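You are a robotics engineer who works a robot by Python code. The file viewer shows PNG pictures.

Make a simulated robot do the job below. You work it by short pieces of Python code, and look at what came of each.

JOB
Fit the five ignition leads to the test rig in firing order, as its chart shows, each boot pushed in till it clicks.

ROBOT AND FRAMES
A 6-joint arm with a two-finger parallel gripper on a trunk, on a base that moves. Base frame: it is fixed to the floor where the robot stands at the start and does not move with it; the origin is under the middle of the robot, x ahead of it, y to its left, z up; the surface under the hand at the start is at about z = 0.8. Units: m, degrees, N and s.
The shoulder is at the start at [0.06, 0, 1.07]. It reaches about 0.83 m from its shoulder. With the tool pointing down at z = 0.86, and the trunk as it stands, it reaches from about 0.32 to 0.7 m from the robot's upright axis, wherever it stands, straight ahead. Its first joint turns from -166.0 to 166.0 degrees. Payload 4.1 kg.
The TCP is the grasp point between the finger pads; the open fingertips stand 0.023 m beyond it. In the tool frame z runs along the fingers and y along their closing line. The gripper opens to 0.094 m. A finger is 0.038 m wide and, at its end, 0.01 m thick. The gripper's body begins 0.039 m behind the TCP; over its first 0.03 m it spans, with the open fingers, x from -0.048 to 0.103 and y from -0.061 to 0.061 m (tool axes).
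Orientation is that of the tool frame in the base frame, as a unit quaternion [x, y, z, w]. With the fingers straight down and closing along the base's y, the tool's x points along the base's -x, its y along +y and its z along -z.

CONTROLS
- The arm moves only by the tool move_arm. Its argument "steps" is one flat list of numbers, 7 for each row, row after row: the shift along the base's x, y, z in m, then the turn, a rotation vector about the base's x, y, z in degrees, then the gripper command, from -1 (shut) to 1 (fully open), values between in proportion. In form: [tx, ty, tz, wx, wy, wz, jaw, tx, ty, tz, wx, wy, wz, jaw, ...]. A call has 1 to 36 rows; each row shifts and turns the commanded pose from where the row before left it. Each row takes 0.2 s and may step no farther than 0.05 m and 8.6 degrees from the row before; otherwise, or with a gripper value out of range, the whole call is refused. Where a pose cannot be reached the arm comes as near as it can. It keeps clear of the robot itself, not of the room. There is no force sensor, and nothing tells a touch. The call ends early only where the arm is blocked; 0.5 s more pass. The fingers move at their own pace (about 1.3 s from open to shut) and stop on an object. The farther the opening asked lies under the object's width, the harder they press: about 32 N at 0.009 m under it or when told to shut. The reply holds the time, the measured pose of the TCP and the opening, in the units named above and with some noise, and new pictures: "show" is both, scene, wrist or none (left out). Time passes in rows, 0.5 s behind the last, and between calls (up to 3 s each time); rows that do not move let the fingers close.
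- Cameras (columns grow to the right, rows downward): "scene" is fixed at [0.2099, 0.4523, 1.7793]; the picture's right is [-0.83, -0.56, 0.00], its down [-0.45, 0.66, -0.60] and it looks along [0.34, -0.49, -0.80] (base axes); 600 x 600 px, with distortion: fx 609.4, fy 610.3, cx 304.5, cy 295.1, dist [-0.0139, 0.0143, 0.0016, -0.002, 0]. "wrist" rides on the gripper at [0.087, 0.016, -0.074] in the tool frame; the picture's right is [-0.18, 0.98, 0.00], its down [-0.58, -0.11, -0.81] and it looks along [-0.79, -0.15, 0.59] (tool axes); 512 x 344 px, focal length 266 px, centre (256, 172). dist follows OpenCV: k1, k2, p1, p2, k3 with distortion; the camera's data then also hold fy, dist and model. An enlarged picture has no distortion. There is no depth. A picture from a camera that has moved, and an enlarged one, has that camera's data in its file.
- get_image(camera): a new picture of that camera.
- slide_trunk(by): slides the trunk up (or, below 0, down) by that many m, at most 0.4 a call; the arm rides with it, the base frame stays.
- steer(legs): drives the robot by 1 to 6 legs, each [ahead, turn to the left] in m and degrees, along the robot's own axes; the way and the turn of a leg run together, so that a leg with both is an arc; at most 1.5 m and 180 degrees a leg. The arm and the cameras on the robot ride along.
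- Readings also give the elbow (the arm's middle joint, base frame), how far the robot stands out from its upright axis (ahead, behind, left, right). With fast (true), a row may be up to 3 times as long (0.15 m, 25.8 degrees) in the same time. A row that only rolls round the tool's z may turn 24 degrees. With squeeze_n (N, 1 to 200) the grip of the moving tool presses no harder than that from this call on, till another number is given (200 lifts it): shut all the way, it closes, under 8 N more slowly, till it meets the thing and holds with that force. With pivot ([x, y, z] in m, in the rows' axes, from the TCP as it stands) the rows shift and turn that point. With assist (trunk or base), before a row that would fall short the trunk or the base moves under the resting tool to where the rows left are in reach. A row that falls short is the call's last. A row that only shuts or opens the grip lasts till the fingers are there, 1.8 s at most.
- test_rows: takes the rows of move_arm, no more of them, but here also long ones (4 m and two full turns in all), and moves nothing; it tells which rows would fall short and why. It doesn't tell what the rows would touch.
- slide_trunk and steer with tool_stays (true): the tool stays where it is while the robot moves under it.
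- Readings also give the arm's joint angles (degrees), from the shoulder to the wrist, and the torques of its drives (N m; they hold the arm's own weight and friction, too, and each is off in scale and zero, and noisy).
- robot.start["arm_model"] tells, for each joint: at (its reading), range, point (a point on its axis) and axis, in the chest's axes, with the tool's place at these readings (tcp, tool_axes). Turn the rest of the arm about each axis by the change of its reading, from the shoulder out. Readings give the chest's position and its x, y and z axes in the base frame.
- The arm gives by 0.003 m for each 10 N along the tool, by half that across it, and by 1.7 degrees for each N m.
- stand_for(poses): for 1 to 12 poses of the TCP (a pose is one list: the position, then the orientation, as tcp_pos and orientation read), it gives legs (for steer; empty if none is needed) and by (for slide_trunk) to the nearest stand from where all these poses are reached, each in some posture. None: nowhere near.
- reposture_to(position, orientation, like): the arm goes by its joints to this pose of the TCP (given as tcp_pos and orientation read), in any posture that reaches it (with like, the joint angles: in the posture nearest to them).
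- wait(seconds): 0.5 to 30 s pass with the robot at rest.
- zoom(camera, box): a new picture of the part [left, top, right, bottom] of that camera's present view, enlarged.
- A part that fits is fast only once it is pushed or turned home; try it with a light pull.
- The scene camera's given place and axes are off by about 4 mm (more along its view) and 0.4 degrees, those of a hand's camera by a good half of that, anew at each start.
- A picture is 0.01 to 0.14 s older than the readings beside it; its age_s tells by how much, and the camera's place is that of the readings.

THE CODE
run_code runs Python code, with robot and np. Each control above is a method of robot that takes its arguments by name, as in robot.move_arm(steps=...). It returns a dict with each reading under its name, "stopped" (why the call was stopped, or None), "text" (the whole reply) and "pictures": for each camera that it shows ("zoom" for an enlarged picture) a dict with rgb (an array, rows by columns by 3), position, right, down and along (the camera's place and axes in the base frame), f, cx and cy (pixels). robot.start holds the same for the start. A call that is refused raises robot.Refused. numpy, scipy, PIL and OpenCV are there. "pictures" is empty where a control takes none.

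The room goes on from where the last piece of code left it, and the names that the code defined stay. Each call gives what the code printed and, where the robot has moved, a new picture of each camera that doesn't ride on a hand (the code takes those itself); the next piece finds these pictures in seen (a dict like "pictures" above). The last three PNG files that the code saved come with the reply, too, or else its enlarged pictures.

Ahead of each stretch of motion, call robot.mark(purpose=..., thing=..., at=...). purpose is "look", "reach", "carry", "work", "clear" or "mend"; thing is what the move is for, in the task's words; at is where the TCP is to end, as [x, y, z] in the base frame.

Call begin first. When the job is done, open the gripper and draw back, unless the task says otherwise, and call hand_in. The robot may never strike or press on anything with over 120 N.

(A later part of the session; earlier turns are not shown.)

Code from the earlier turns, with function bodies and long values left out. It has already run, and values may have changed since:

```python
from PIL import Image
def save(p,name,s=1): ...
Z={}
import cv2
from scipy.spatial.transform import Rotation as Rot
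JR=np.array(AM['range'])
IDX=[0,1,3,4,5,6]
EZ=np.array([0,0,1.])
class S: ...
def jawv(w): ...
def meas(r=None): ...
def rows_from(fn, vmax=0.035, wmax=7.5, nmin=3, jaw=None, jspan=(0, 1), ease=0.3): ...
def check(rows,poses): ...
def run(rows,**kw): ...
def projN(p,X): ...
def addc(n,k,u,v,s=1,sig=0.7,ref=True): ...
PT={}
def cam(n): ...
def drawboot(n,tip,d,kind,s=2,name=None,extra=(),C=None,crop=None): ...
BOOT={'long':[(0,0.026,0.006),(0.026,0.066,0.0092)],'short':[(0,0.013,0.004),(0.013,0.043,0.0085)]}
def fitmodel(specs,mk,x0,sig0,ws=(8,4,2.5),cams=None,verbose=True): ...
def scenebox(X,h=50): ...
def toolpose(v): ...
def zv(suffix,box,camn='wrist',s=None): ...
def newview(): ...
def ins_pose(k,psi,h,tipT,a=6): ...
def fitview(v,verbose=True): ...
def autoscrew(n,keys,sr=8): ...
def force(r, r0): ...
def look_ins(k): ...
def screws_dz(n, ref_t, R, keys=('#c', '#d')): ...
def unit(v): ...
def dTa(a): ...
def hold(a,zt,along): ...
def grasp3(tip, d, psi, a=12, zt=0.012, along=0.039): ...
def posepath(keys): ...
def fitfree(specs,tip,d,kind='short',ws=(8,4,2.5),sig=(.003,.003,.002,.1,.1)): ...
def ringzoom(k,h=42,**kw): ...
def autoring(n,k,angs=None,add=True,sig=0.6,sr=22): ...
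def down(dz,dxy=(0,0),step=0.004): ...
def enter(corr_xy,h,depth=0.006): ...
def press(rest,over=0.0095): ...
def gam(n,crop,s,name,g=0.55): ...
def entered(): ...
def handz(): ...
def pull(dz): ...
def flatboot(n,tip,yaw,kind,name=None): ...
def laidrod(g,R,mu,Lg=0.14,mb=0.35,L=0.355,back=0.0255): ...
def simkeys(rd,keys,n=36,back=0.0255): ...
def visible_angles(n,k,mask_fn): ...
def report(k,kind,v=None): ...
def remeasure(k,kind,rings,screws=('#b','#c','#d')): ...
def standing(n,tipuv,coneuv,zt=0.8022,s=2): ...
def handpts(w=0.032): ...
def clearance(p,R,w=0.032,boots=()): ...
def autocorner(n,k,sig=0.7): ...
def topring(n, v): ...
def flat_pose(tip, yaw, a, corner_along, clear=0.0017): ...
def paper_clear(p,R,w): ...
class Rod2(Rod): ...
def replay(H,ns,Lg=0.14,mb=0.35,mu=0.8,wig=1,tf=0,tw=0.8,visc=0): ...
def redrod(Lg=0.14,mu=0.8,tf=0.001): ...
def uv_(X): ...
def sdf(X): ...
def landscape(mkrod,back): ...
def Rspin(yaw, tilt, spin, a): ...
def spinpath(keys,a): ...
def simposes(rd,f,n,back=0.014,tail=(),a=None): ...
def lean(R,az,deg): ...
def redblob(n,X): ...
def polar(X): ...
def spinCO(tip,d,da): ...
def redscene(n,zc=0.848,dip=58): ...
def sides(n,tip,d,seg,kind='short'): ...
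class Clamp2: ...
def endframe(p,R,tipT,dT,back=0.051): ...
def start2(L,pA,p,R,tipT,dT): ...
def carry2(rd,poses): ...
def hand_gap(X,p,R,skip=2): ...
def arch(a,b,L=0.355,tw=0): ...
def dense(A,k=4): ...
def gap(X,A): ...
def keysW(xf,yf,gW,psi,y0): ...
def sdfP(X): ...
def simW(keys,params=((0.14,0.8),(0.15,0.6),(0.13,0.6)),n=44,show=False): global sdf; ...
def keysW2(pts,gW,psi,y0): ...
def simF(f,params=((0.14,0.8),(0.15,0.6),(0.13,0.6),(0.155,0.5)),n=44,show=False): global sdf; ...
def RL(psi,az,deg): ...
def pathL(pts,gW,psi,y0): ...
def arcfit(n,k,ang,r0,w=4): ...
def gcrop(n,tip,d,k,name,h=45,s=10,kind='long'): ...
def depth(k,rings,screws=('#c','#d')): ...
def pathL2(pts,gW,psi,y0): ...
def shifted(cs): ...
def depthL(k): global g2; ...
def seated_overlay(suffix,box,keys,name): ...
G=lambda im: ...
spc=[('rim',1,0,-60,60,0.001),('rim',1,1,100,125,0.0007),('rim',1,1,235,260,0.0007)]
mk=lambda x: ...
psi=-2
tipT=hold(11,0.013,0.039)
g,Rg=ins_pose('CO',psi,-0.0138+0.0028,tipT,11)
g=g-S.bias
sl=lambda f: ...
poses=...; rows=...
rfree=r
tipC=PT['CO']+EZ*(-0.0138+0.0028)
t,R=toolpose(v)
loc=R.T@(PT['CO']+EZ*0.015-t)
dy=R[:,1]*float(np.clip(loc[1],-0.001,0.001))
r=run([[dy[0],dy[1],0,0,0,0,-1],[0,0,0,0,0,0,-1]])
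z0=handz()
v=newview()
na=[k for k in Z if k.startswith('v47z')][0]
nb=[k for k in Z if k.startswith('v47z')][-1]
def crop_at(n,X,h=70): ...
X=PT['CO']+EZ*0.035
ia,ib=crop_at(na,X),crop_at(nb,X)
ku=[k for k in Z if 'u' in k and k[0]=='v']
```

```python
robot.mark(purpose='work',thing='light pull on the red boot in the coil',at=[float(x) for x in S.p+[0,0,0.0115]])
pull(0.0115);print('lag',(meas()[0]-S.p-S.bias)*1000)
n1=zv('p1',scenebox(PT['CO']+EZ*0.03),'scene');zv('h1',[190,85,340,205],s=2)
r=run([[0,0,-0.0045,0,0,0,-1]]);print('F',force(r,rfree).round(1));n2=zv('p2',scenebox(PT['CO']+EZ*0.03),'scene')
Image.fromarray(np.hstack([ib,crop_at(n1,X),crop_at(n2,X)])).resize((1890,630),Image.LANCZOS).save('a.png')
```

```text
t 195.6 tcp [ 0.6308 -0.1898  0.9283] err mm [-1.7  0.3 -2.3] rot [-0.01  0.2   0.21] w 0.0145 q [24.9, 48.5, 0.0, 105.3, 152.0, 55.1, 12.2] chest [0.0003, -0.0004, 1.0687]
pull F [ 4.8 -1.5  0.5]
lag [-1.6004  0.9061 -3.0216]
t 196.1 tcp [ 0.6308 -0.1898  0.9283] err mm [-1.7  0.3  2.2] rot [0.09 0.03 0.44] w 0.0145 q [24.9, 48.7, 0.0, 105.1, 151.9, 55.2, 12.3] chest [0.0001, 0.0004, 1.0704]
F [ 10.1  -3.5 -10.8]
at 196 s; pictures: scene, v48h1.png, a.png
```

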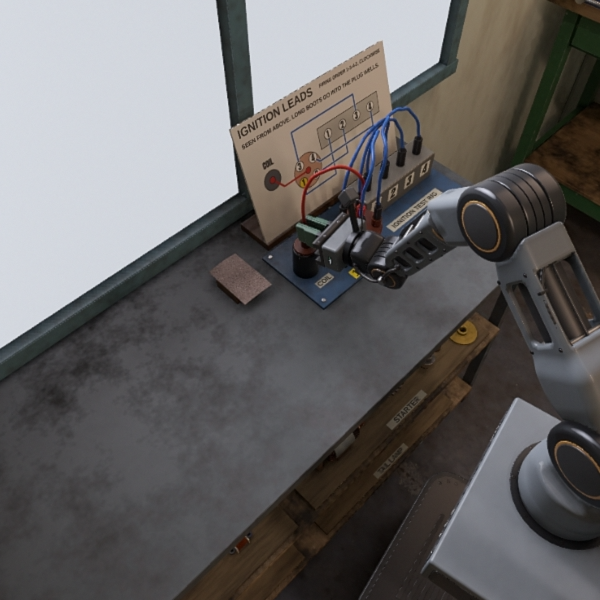

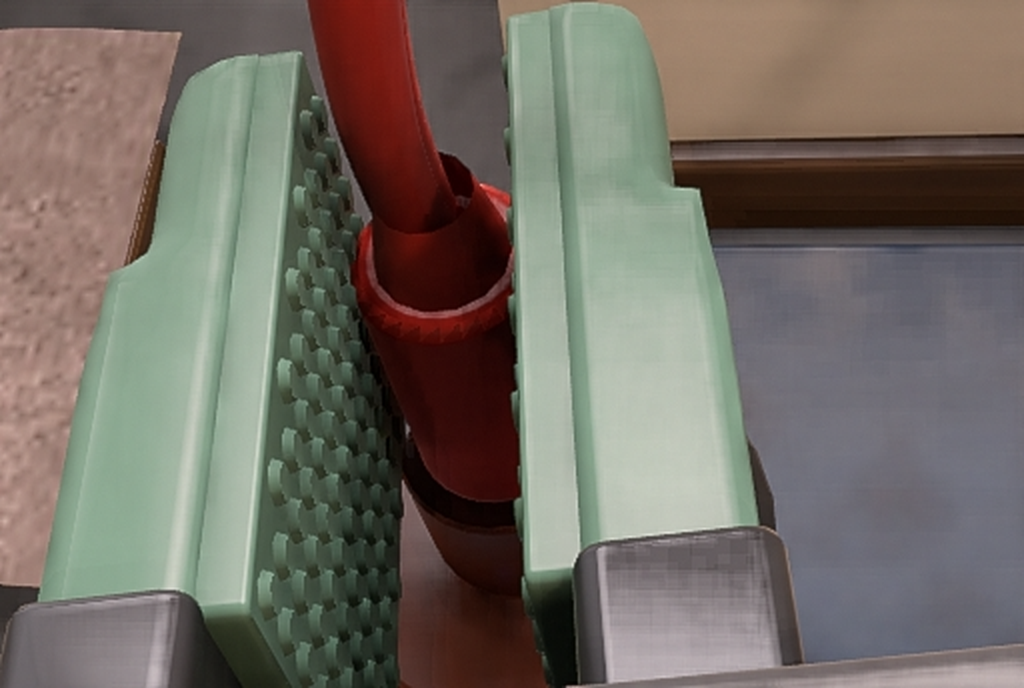

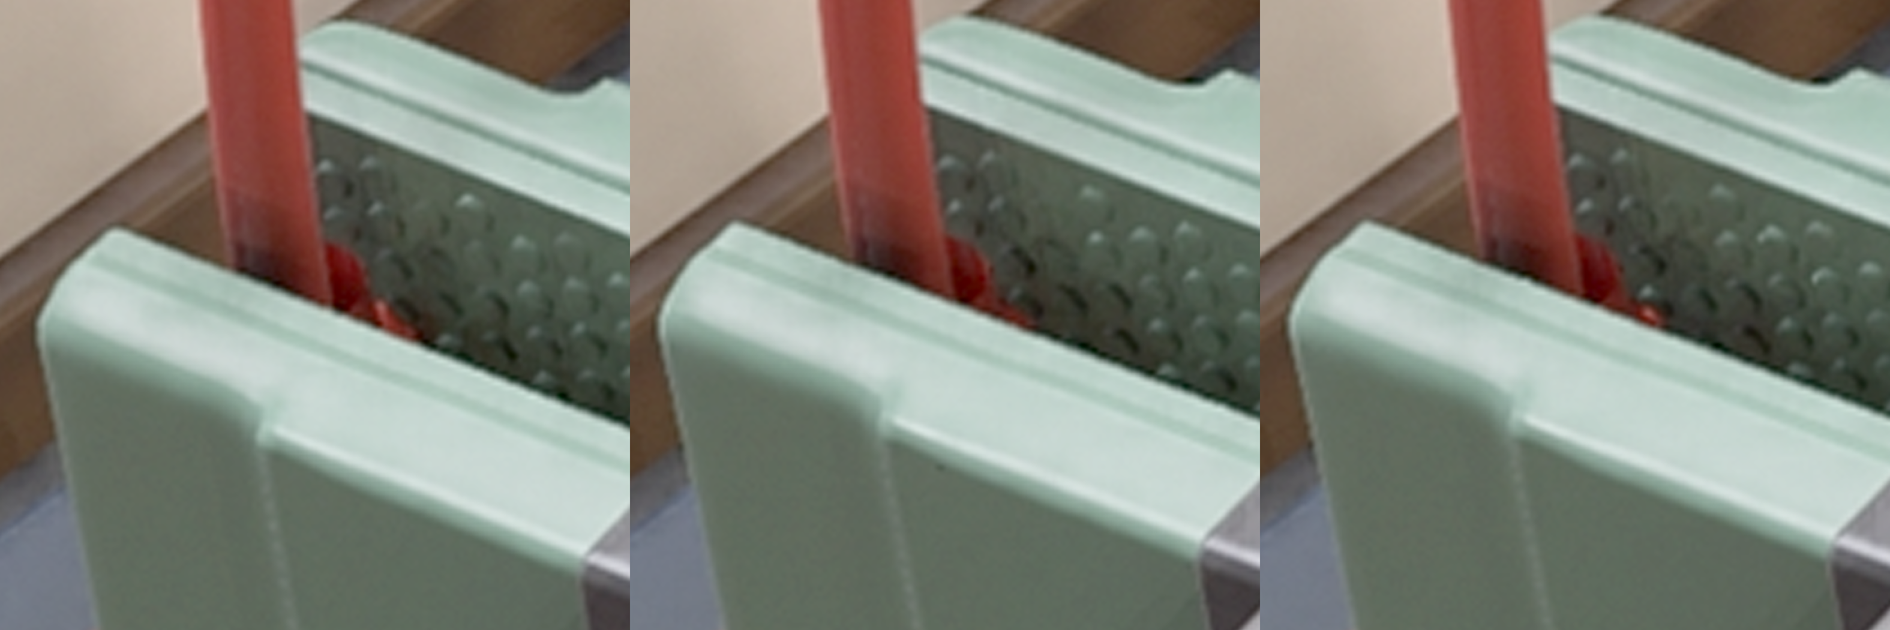

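```python
z_=S.R[:,2].copy()
robot.mark(purpose='clear',thing='red ignition lead boot in the coil',at=[float(x) for x in S.p-z_*0.17])
r=run([[0,0,0.001,0,0,0,jawv(0.032)],[0,0,0,0,0,0,jawv(0.032)]]);v=newview();zv('h',[190,85,340,205]);zv('t',scenebox(PT['CO']+EZ*0.02),'scene')
autoscrew(v+'t',['#a','#b','#c','#d']);fitview(v)
drawboot(v+'h',PT['CO']-EZ*0.0138,-EZ,'short',2,'a.png');n=zv('D',scenebox(PT['CO']+EZ*0.012,22),'scene');drawboot(n,PT['CO']-EZ*0.0138,-EZ,'short',2,'b.png')
```

```text
t 197.1 tcp [ 0.6326 -0.1897  0.9292] err mm [0.1 0.4 2.1] rot [0.09 0.03 0.44] w 0.0314 q [24.8, 48.9, 0.0, 104.8, 152.1, 55.3, 12.2] chest [-0.0006, -0.0013, 1.0705]
v49 tool [ 0.6324 -0.1903  0.9285] cam-cmd [-0.5 -0.4  1.6] [0.12 0.07 0.3 ]
#a 2.85 -6.25 -3.0 [517.9273 209.7236]
#b 2.96 -5.75 -3.25 [485.5305 243.9795]
#c 2.79 -3.75 -4.0 [405.6409 329.1004]
#d 2.99 -3.25 -2.75 [371.352  366.6423]
view v49 [1.66 0.   0.35] [0.   0.   0.02] res [ 1.7 -0.1  1.2  0.1 -0.8  0.8 -1.3 -0.5] true-cmd [ 1.52 -0.2   1.75]
at 197 s; pictures: scene, a.png, b.png
```

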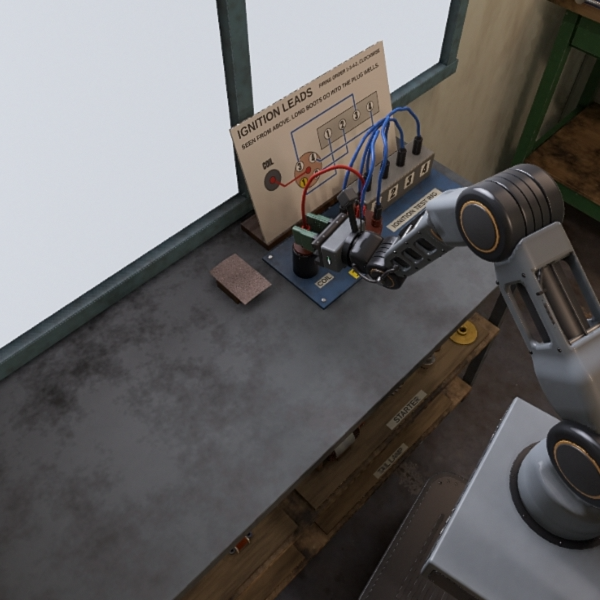

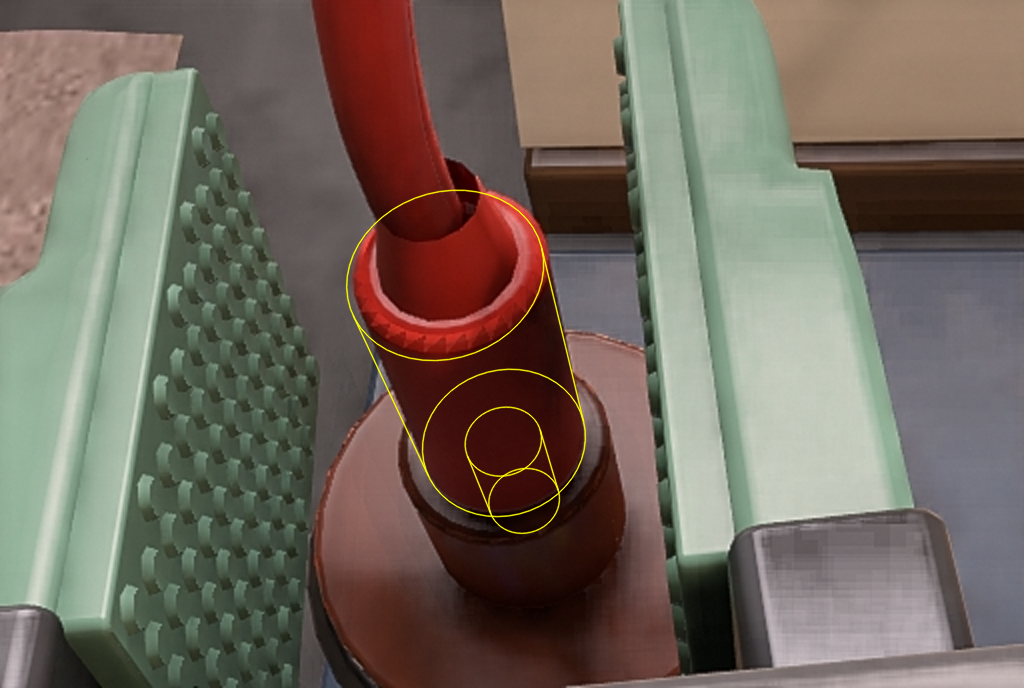

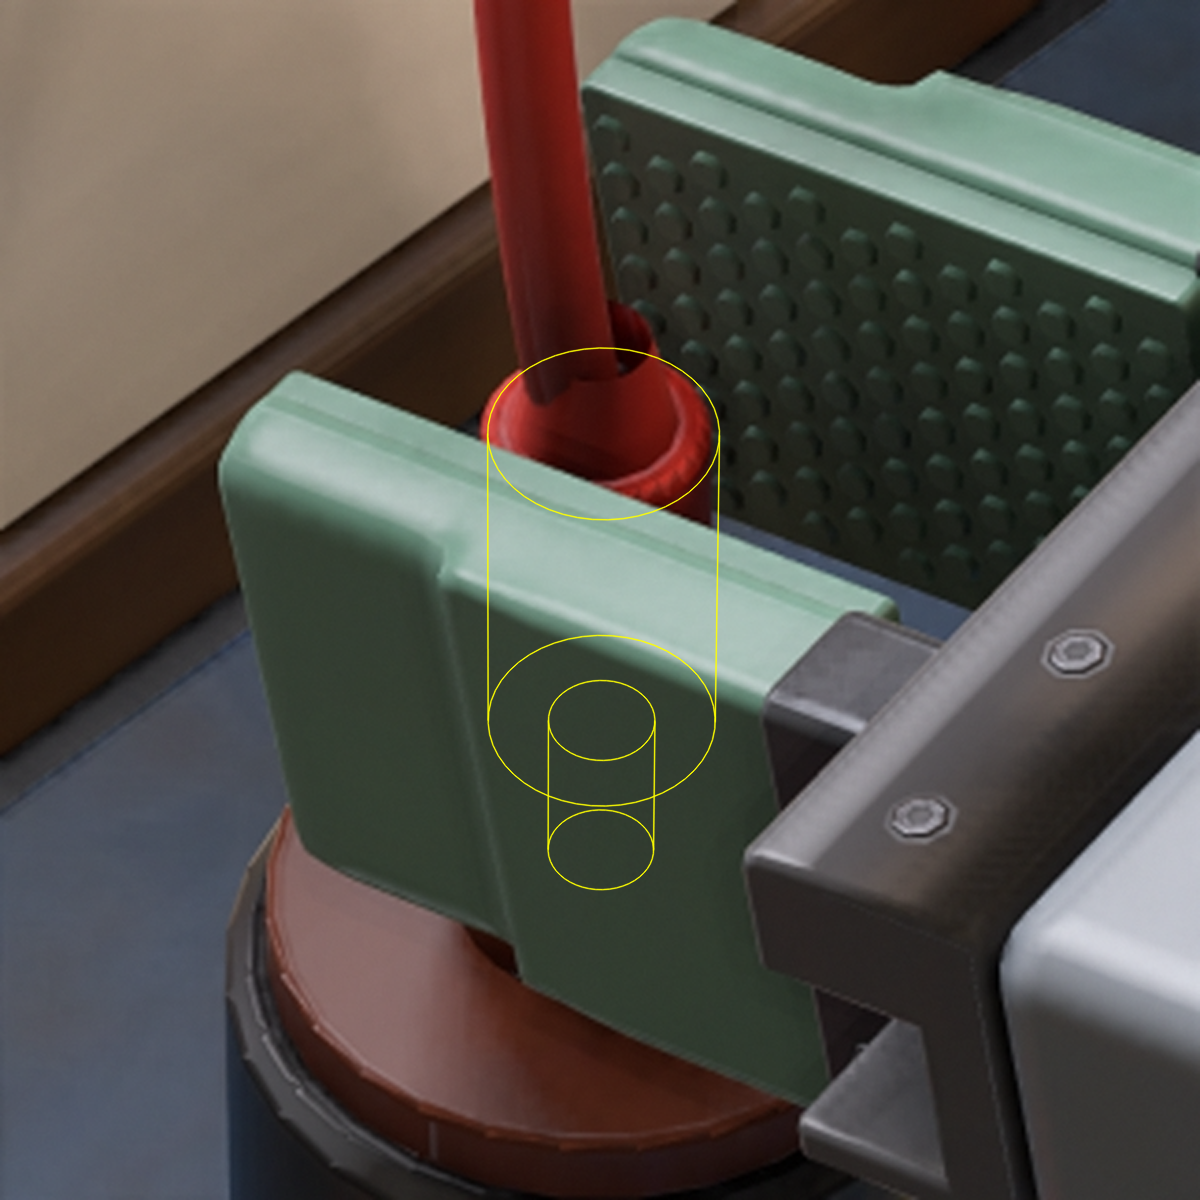

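```python
p0=S.p.copy();pe=p0-z_*0.19+[0,-0.01,0.005]
rows,poses=rows_from(posepath([(p0-z_*0.05,S.R),(p0-z_*0.12,S.R),(pe,S.R)]),vmax=0.03,jaw=1.0,jspan=(0.6,1));Q=check(rows,poses)
cl=[min(v[1] for v in clearance(p+S.bias,R,(w[6]+1)/2*0.094,('T1','T2','T3','T4','TC')).values()) for (p,R),w in zip(poses,rows)];print(cl)
marg=np.minimum(Q-JR[:,0],JR[:,1]-Q)[:,IDX].min()
if marg>2 and min(cl)>4:
    r=run(list(rows)+[[0,0,0,0,0,0,1]]);v=newview()
    seated_overlay('A',[297,180,387,270],['CO','T1','T2','T3','T4','TC'],'a.png');seated_overlay('B',[356,126,428,198],['W1','W2','W3','W4'],'b.png')
    n=zv('D',scenebox(PT['CO']+EZ*0.012,22),'scene');Image.fromarray(np.hstack([G(Z['v45D']['rgb']),G(Z[n]['rgb'])])).resize((1800,900),Image.LANCZOS).save('c.png')
    mk=lambda x:(PT['CO']+EZ*(x[0]-0.0138),-EZ,BOOT['short']);print('coil proud mm',fitmodel({n:spc},mk,[0.0],[0.003],ws=(6,3))[0]*1000)
```

```text
rows 10 end q [ 42.  29.   0. 140. 138.  71.   7.] margins [122.  70.   7.  12.  44. 160.] maxstep 5.0 ikerr 0.0
[7.2, 12.9, 31.0, 42.6, 49.0, 60.3, 72.6, 88.4, 99.1, 102.3]
t 199.6 tcp [ 0.4455 -0.1926  0.9693] err mm [-0.6  1.   0.9] rot [-0.02  0.28  0.05] w 0.0941 q [41.3, 28.6, 0.0, 140.1, 138.6, 70.4, 7.6] chest [-0.0007, -0.0012, 1.0705]
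v50 tool [ 0.4453 -0.1936  0.9692] cam-cmd [-2.1 -0.6  0.7] [0.13 0.16 0.09]
fit [-0.0001] med|res| 2.41 sd [0.0001]
coil proud mm -0.07094695399438518
at 200 s; pictures: scene, a.png, b.png, c.png
```

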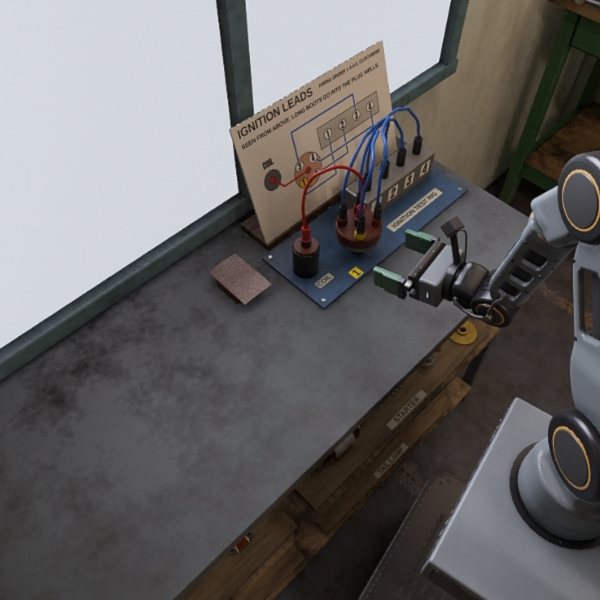

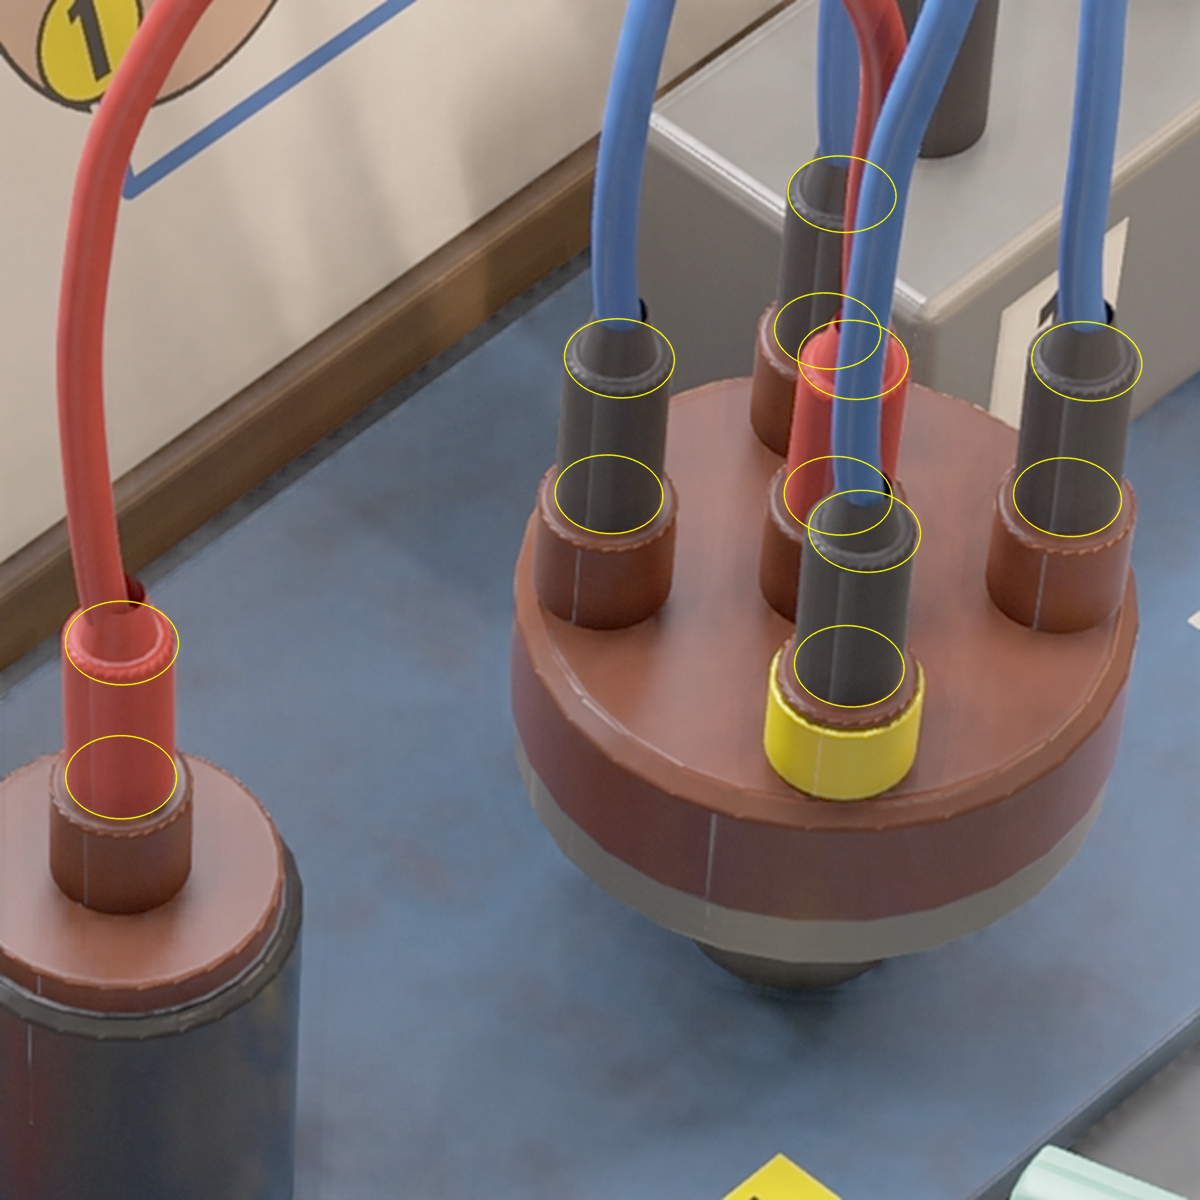

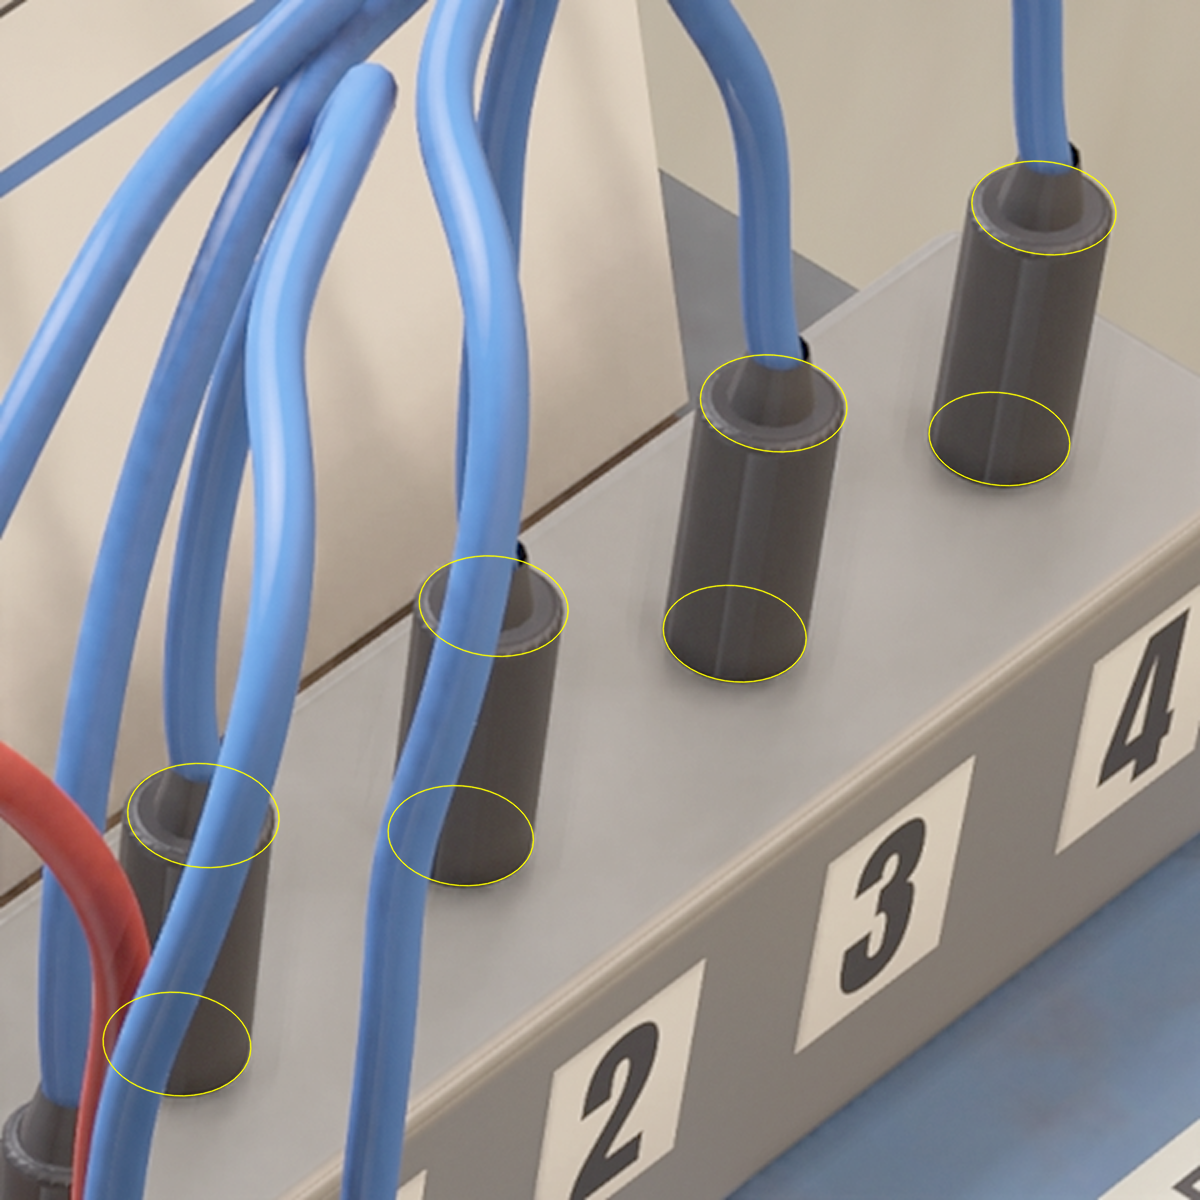

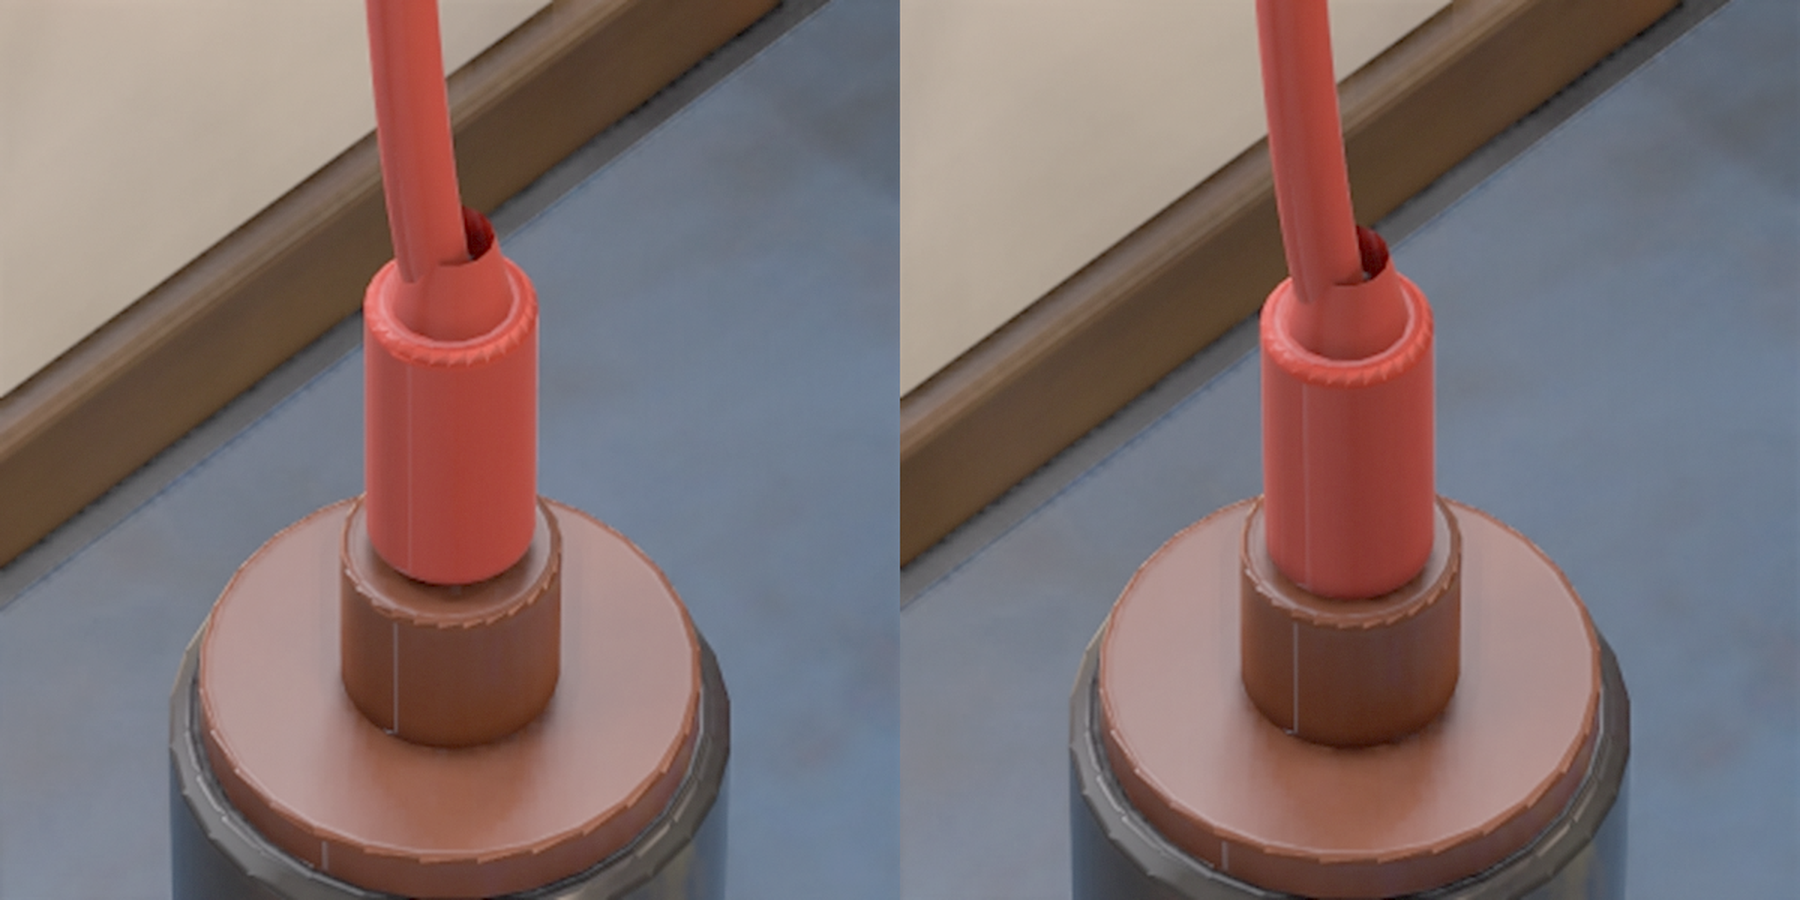

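```python
ims=[]
for k in ('CO','TC','T2','T3'):
    u,w=projN(cam('v50'),PT[k]+EZ*0.003);print(k,u,w);b=[u-27,max(0,w-18),u+27,max(0,w-18)+36];n=zv('g'+k,b);ims.append(G(Z[n]['rgb']))
Image.fromarray(np.vstack([np.hstack(ims[:2]),np.hstack(ims[2:])])).resize((1536,1032),Image.LANCZOS).save('a.png')
```

```text
CO 250.26057742967527 11.44635864314273
TC 377.4258841454914 25.474185804481152
T2 412.25387748483956 43.735582242676145
T3 346.9247741358864 9.475475016019345
at 200 s; pictures: a.png
```

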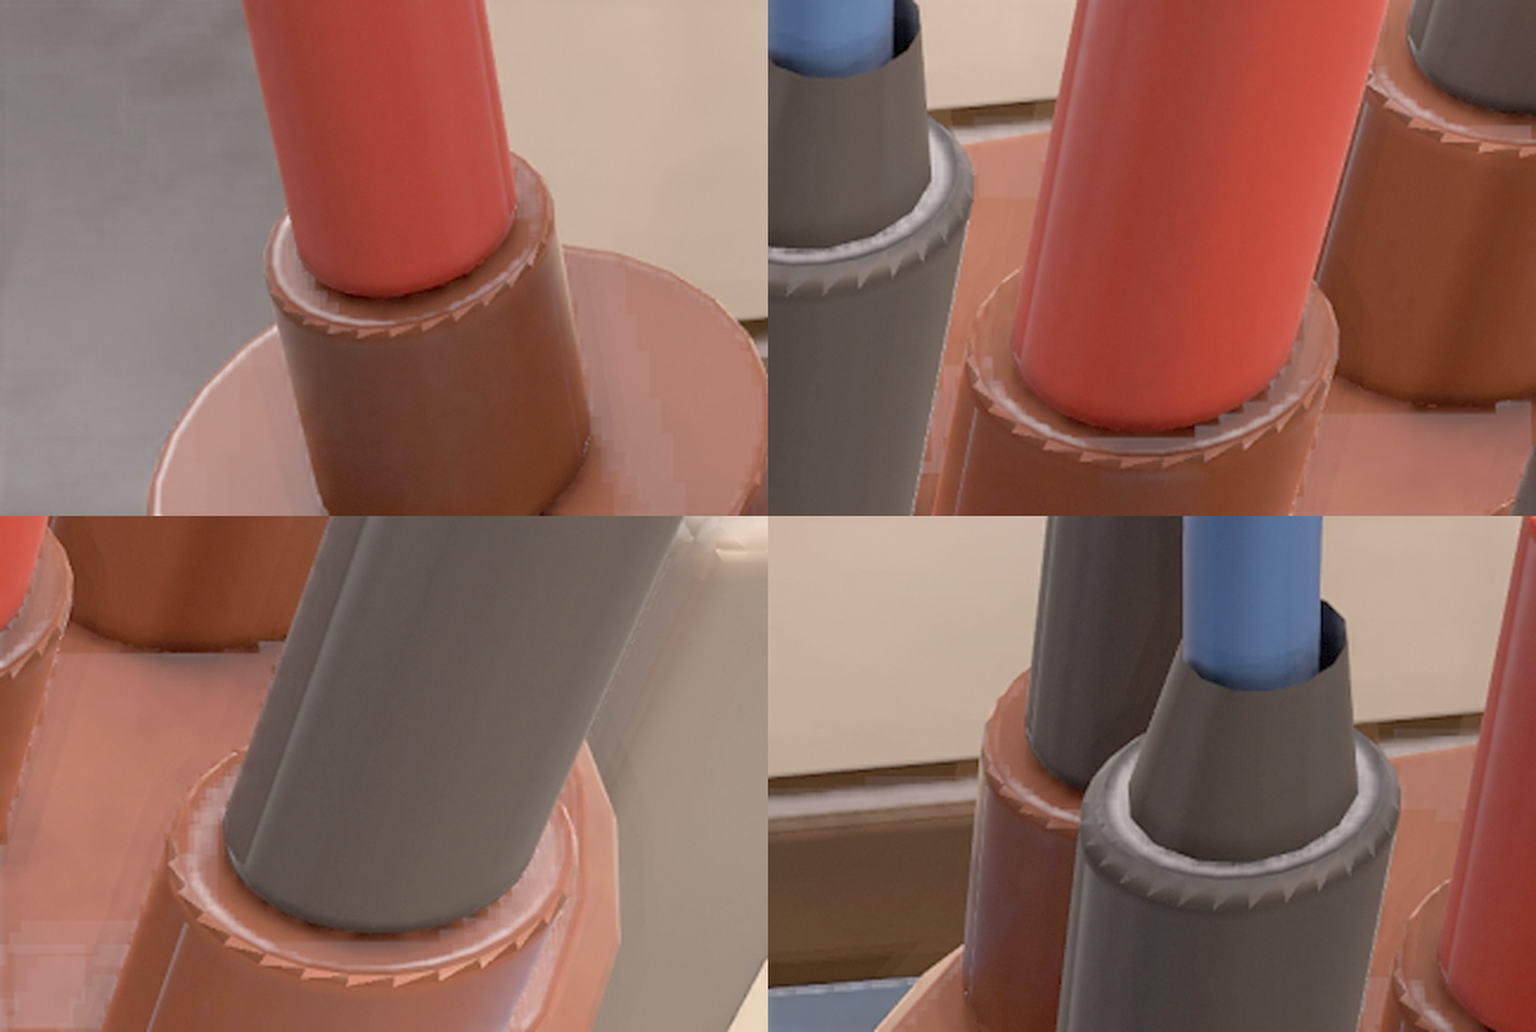

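Request:
hand_in()

```text
Handed in.
```

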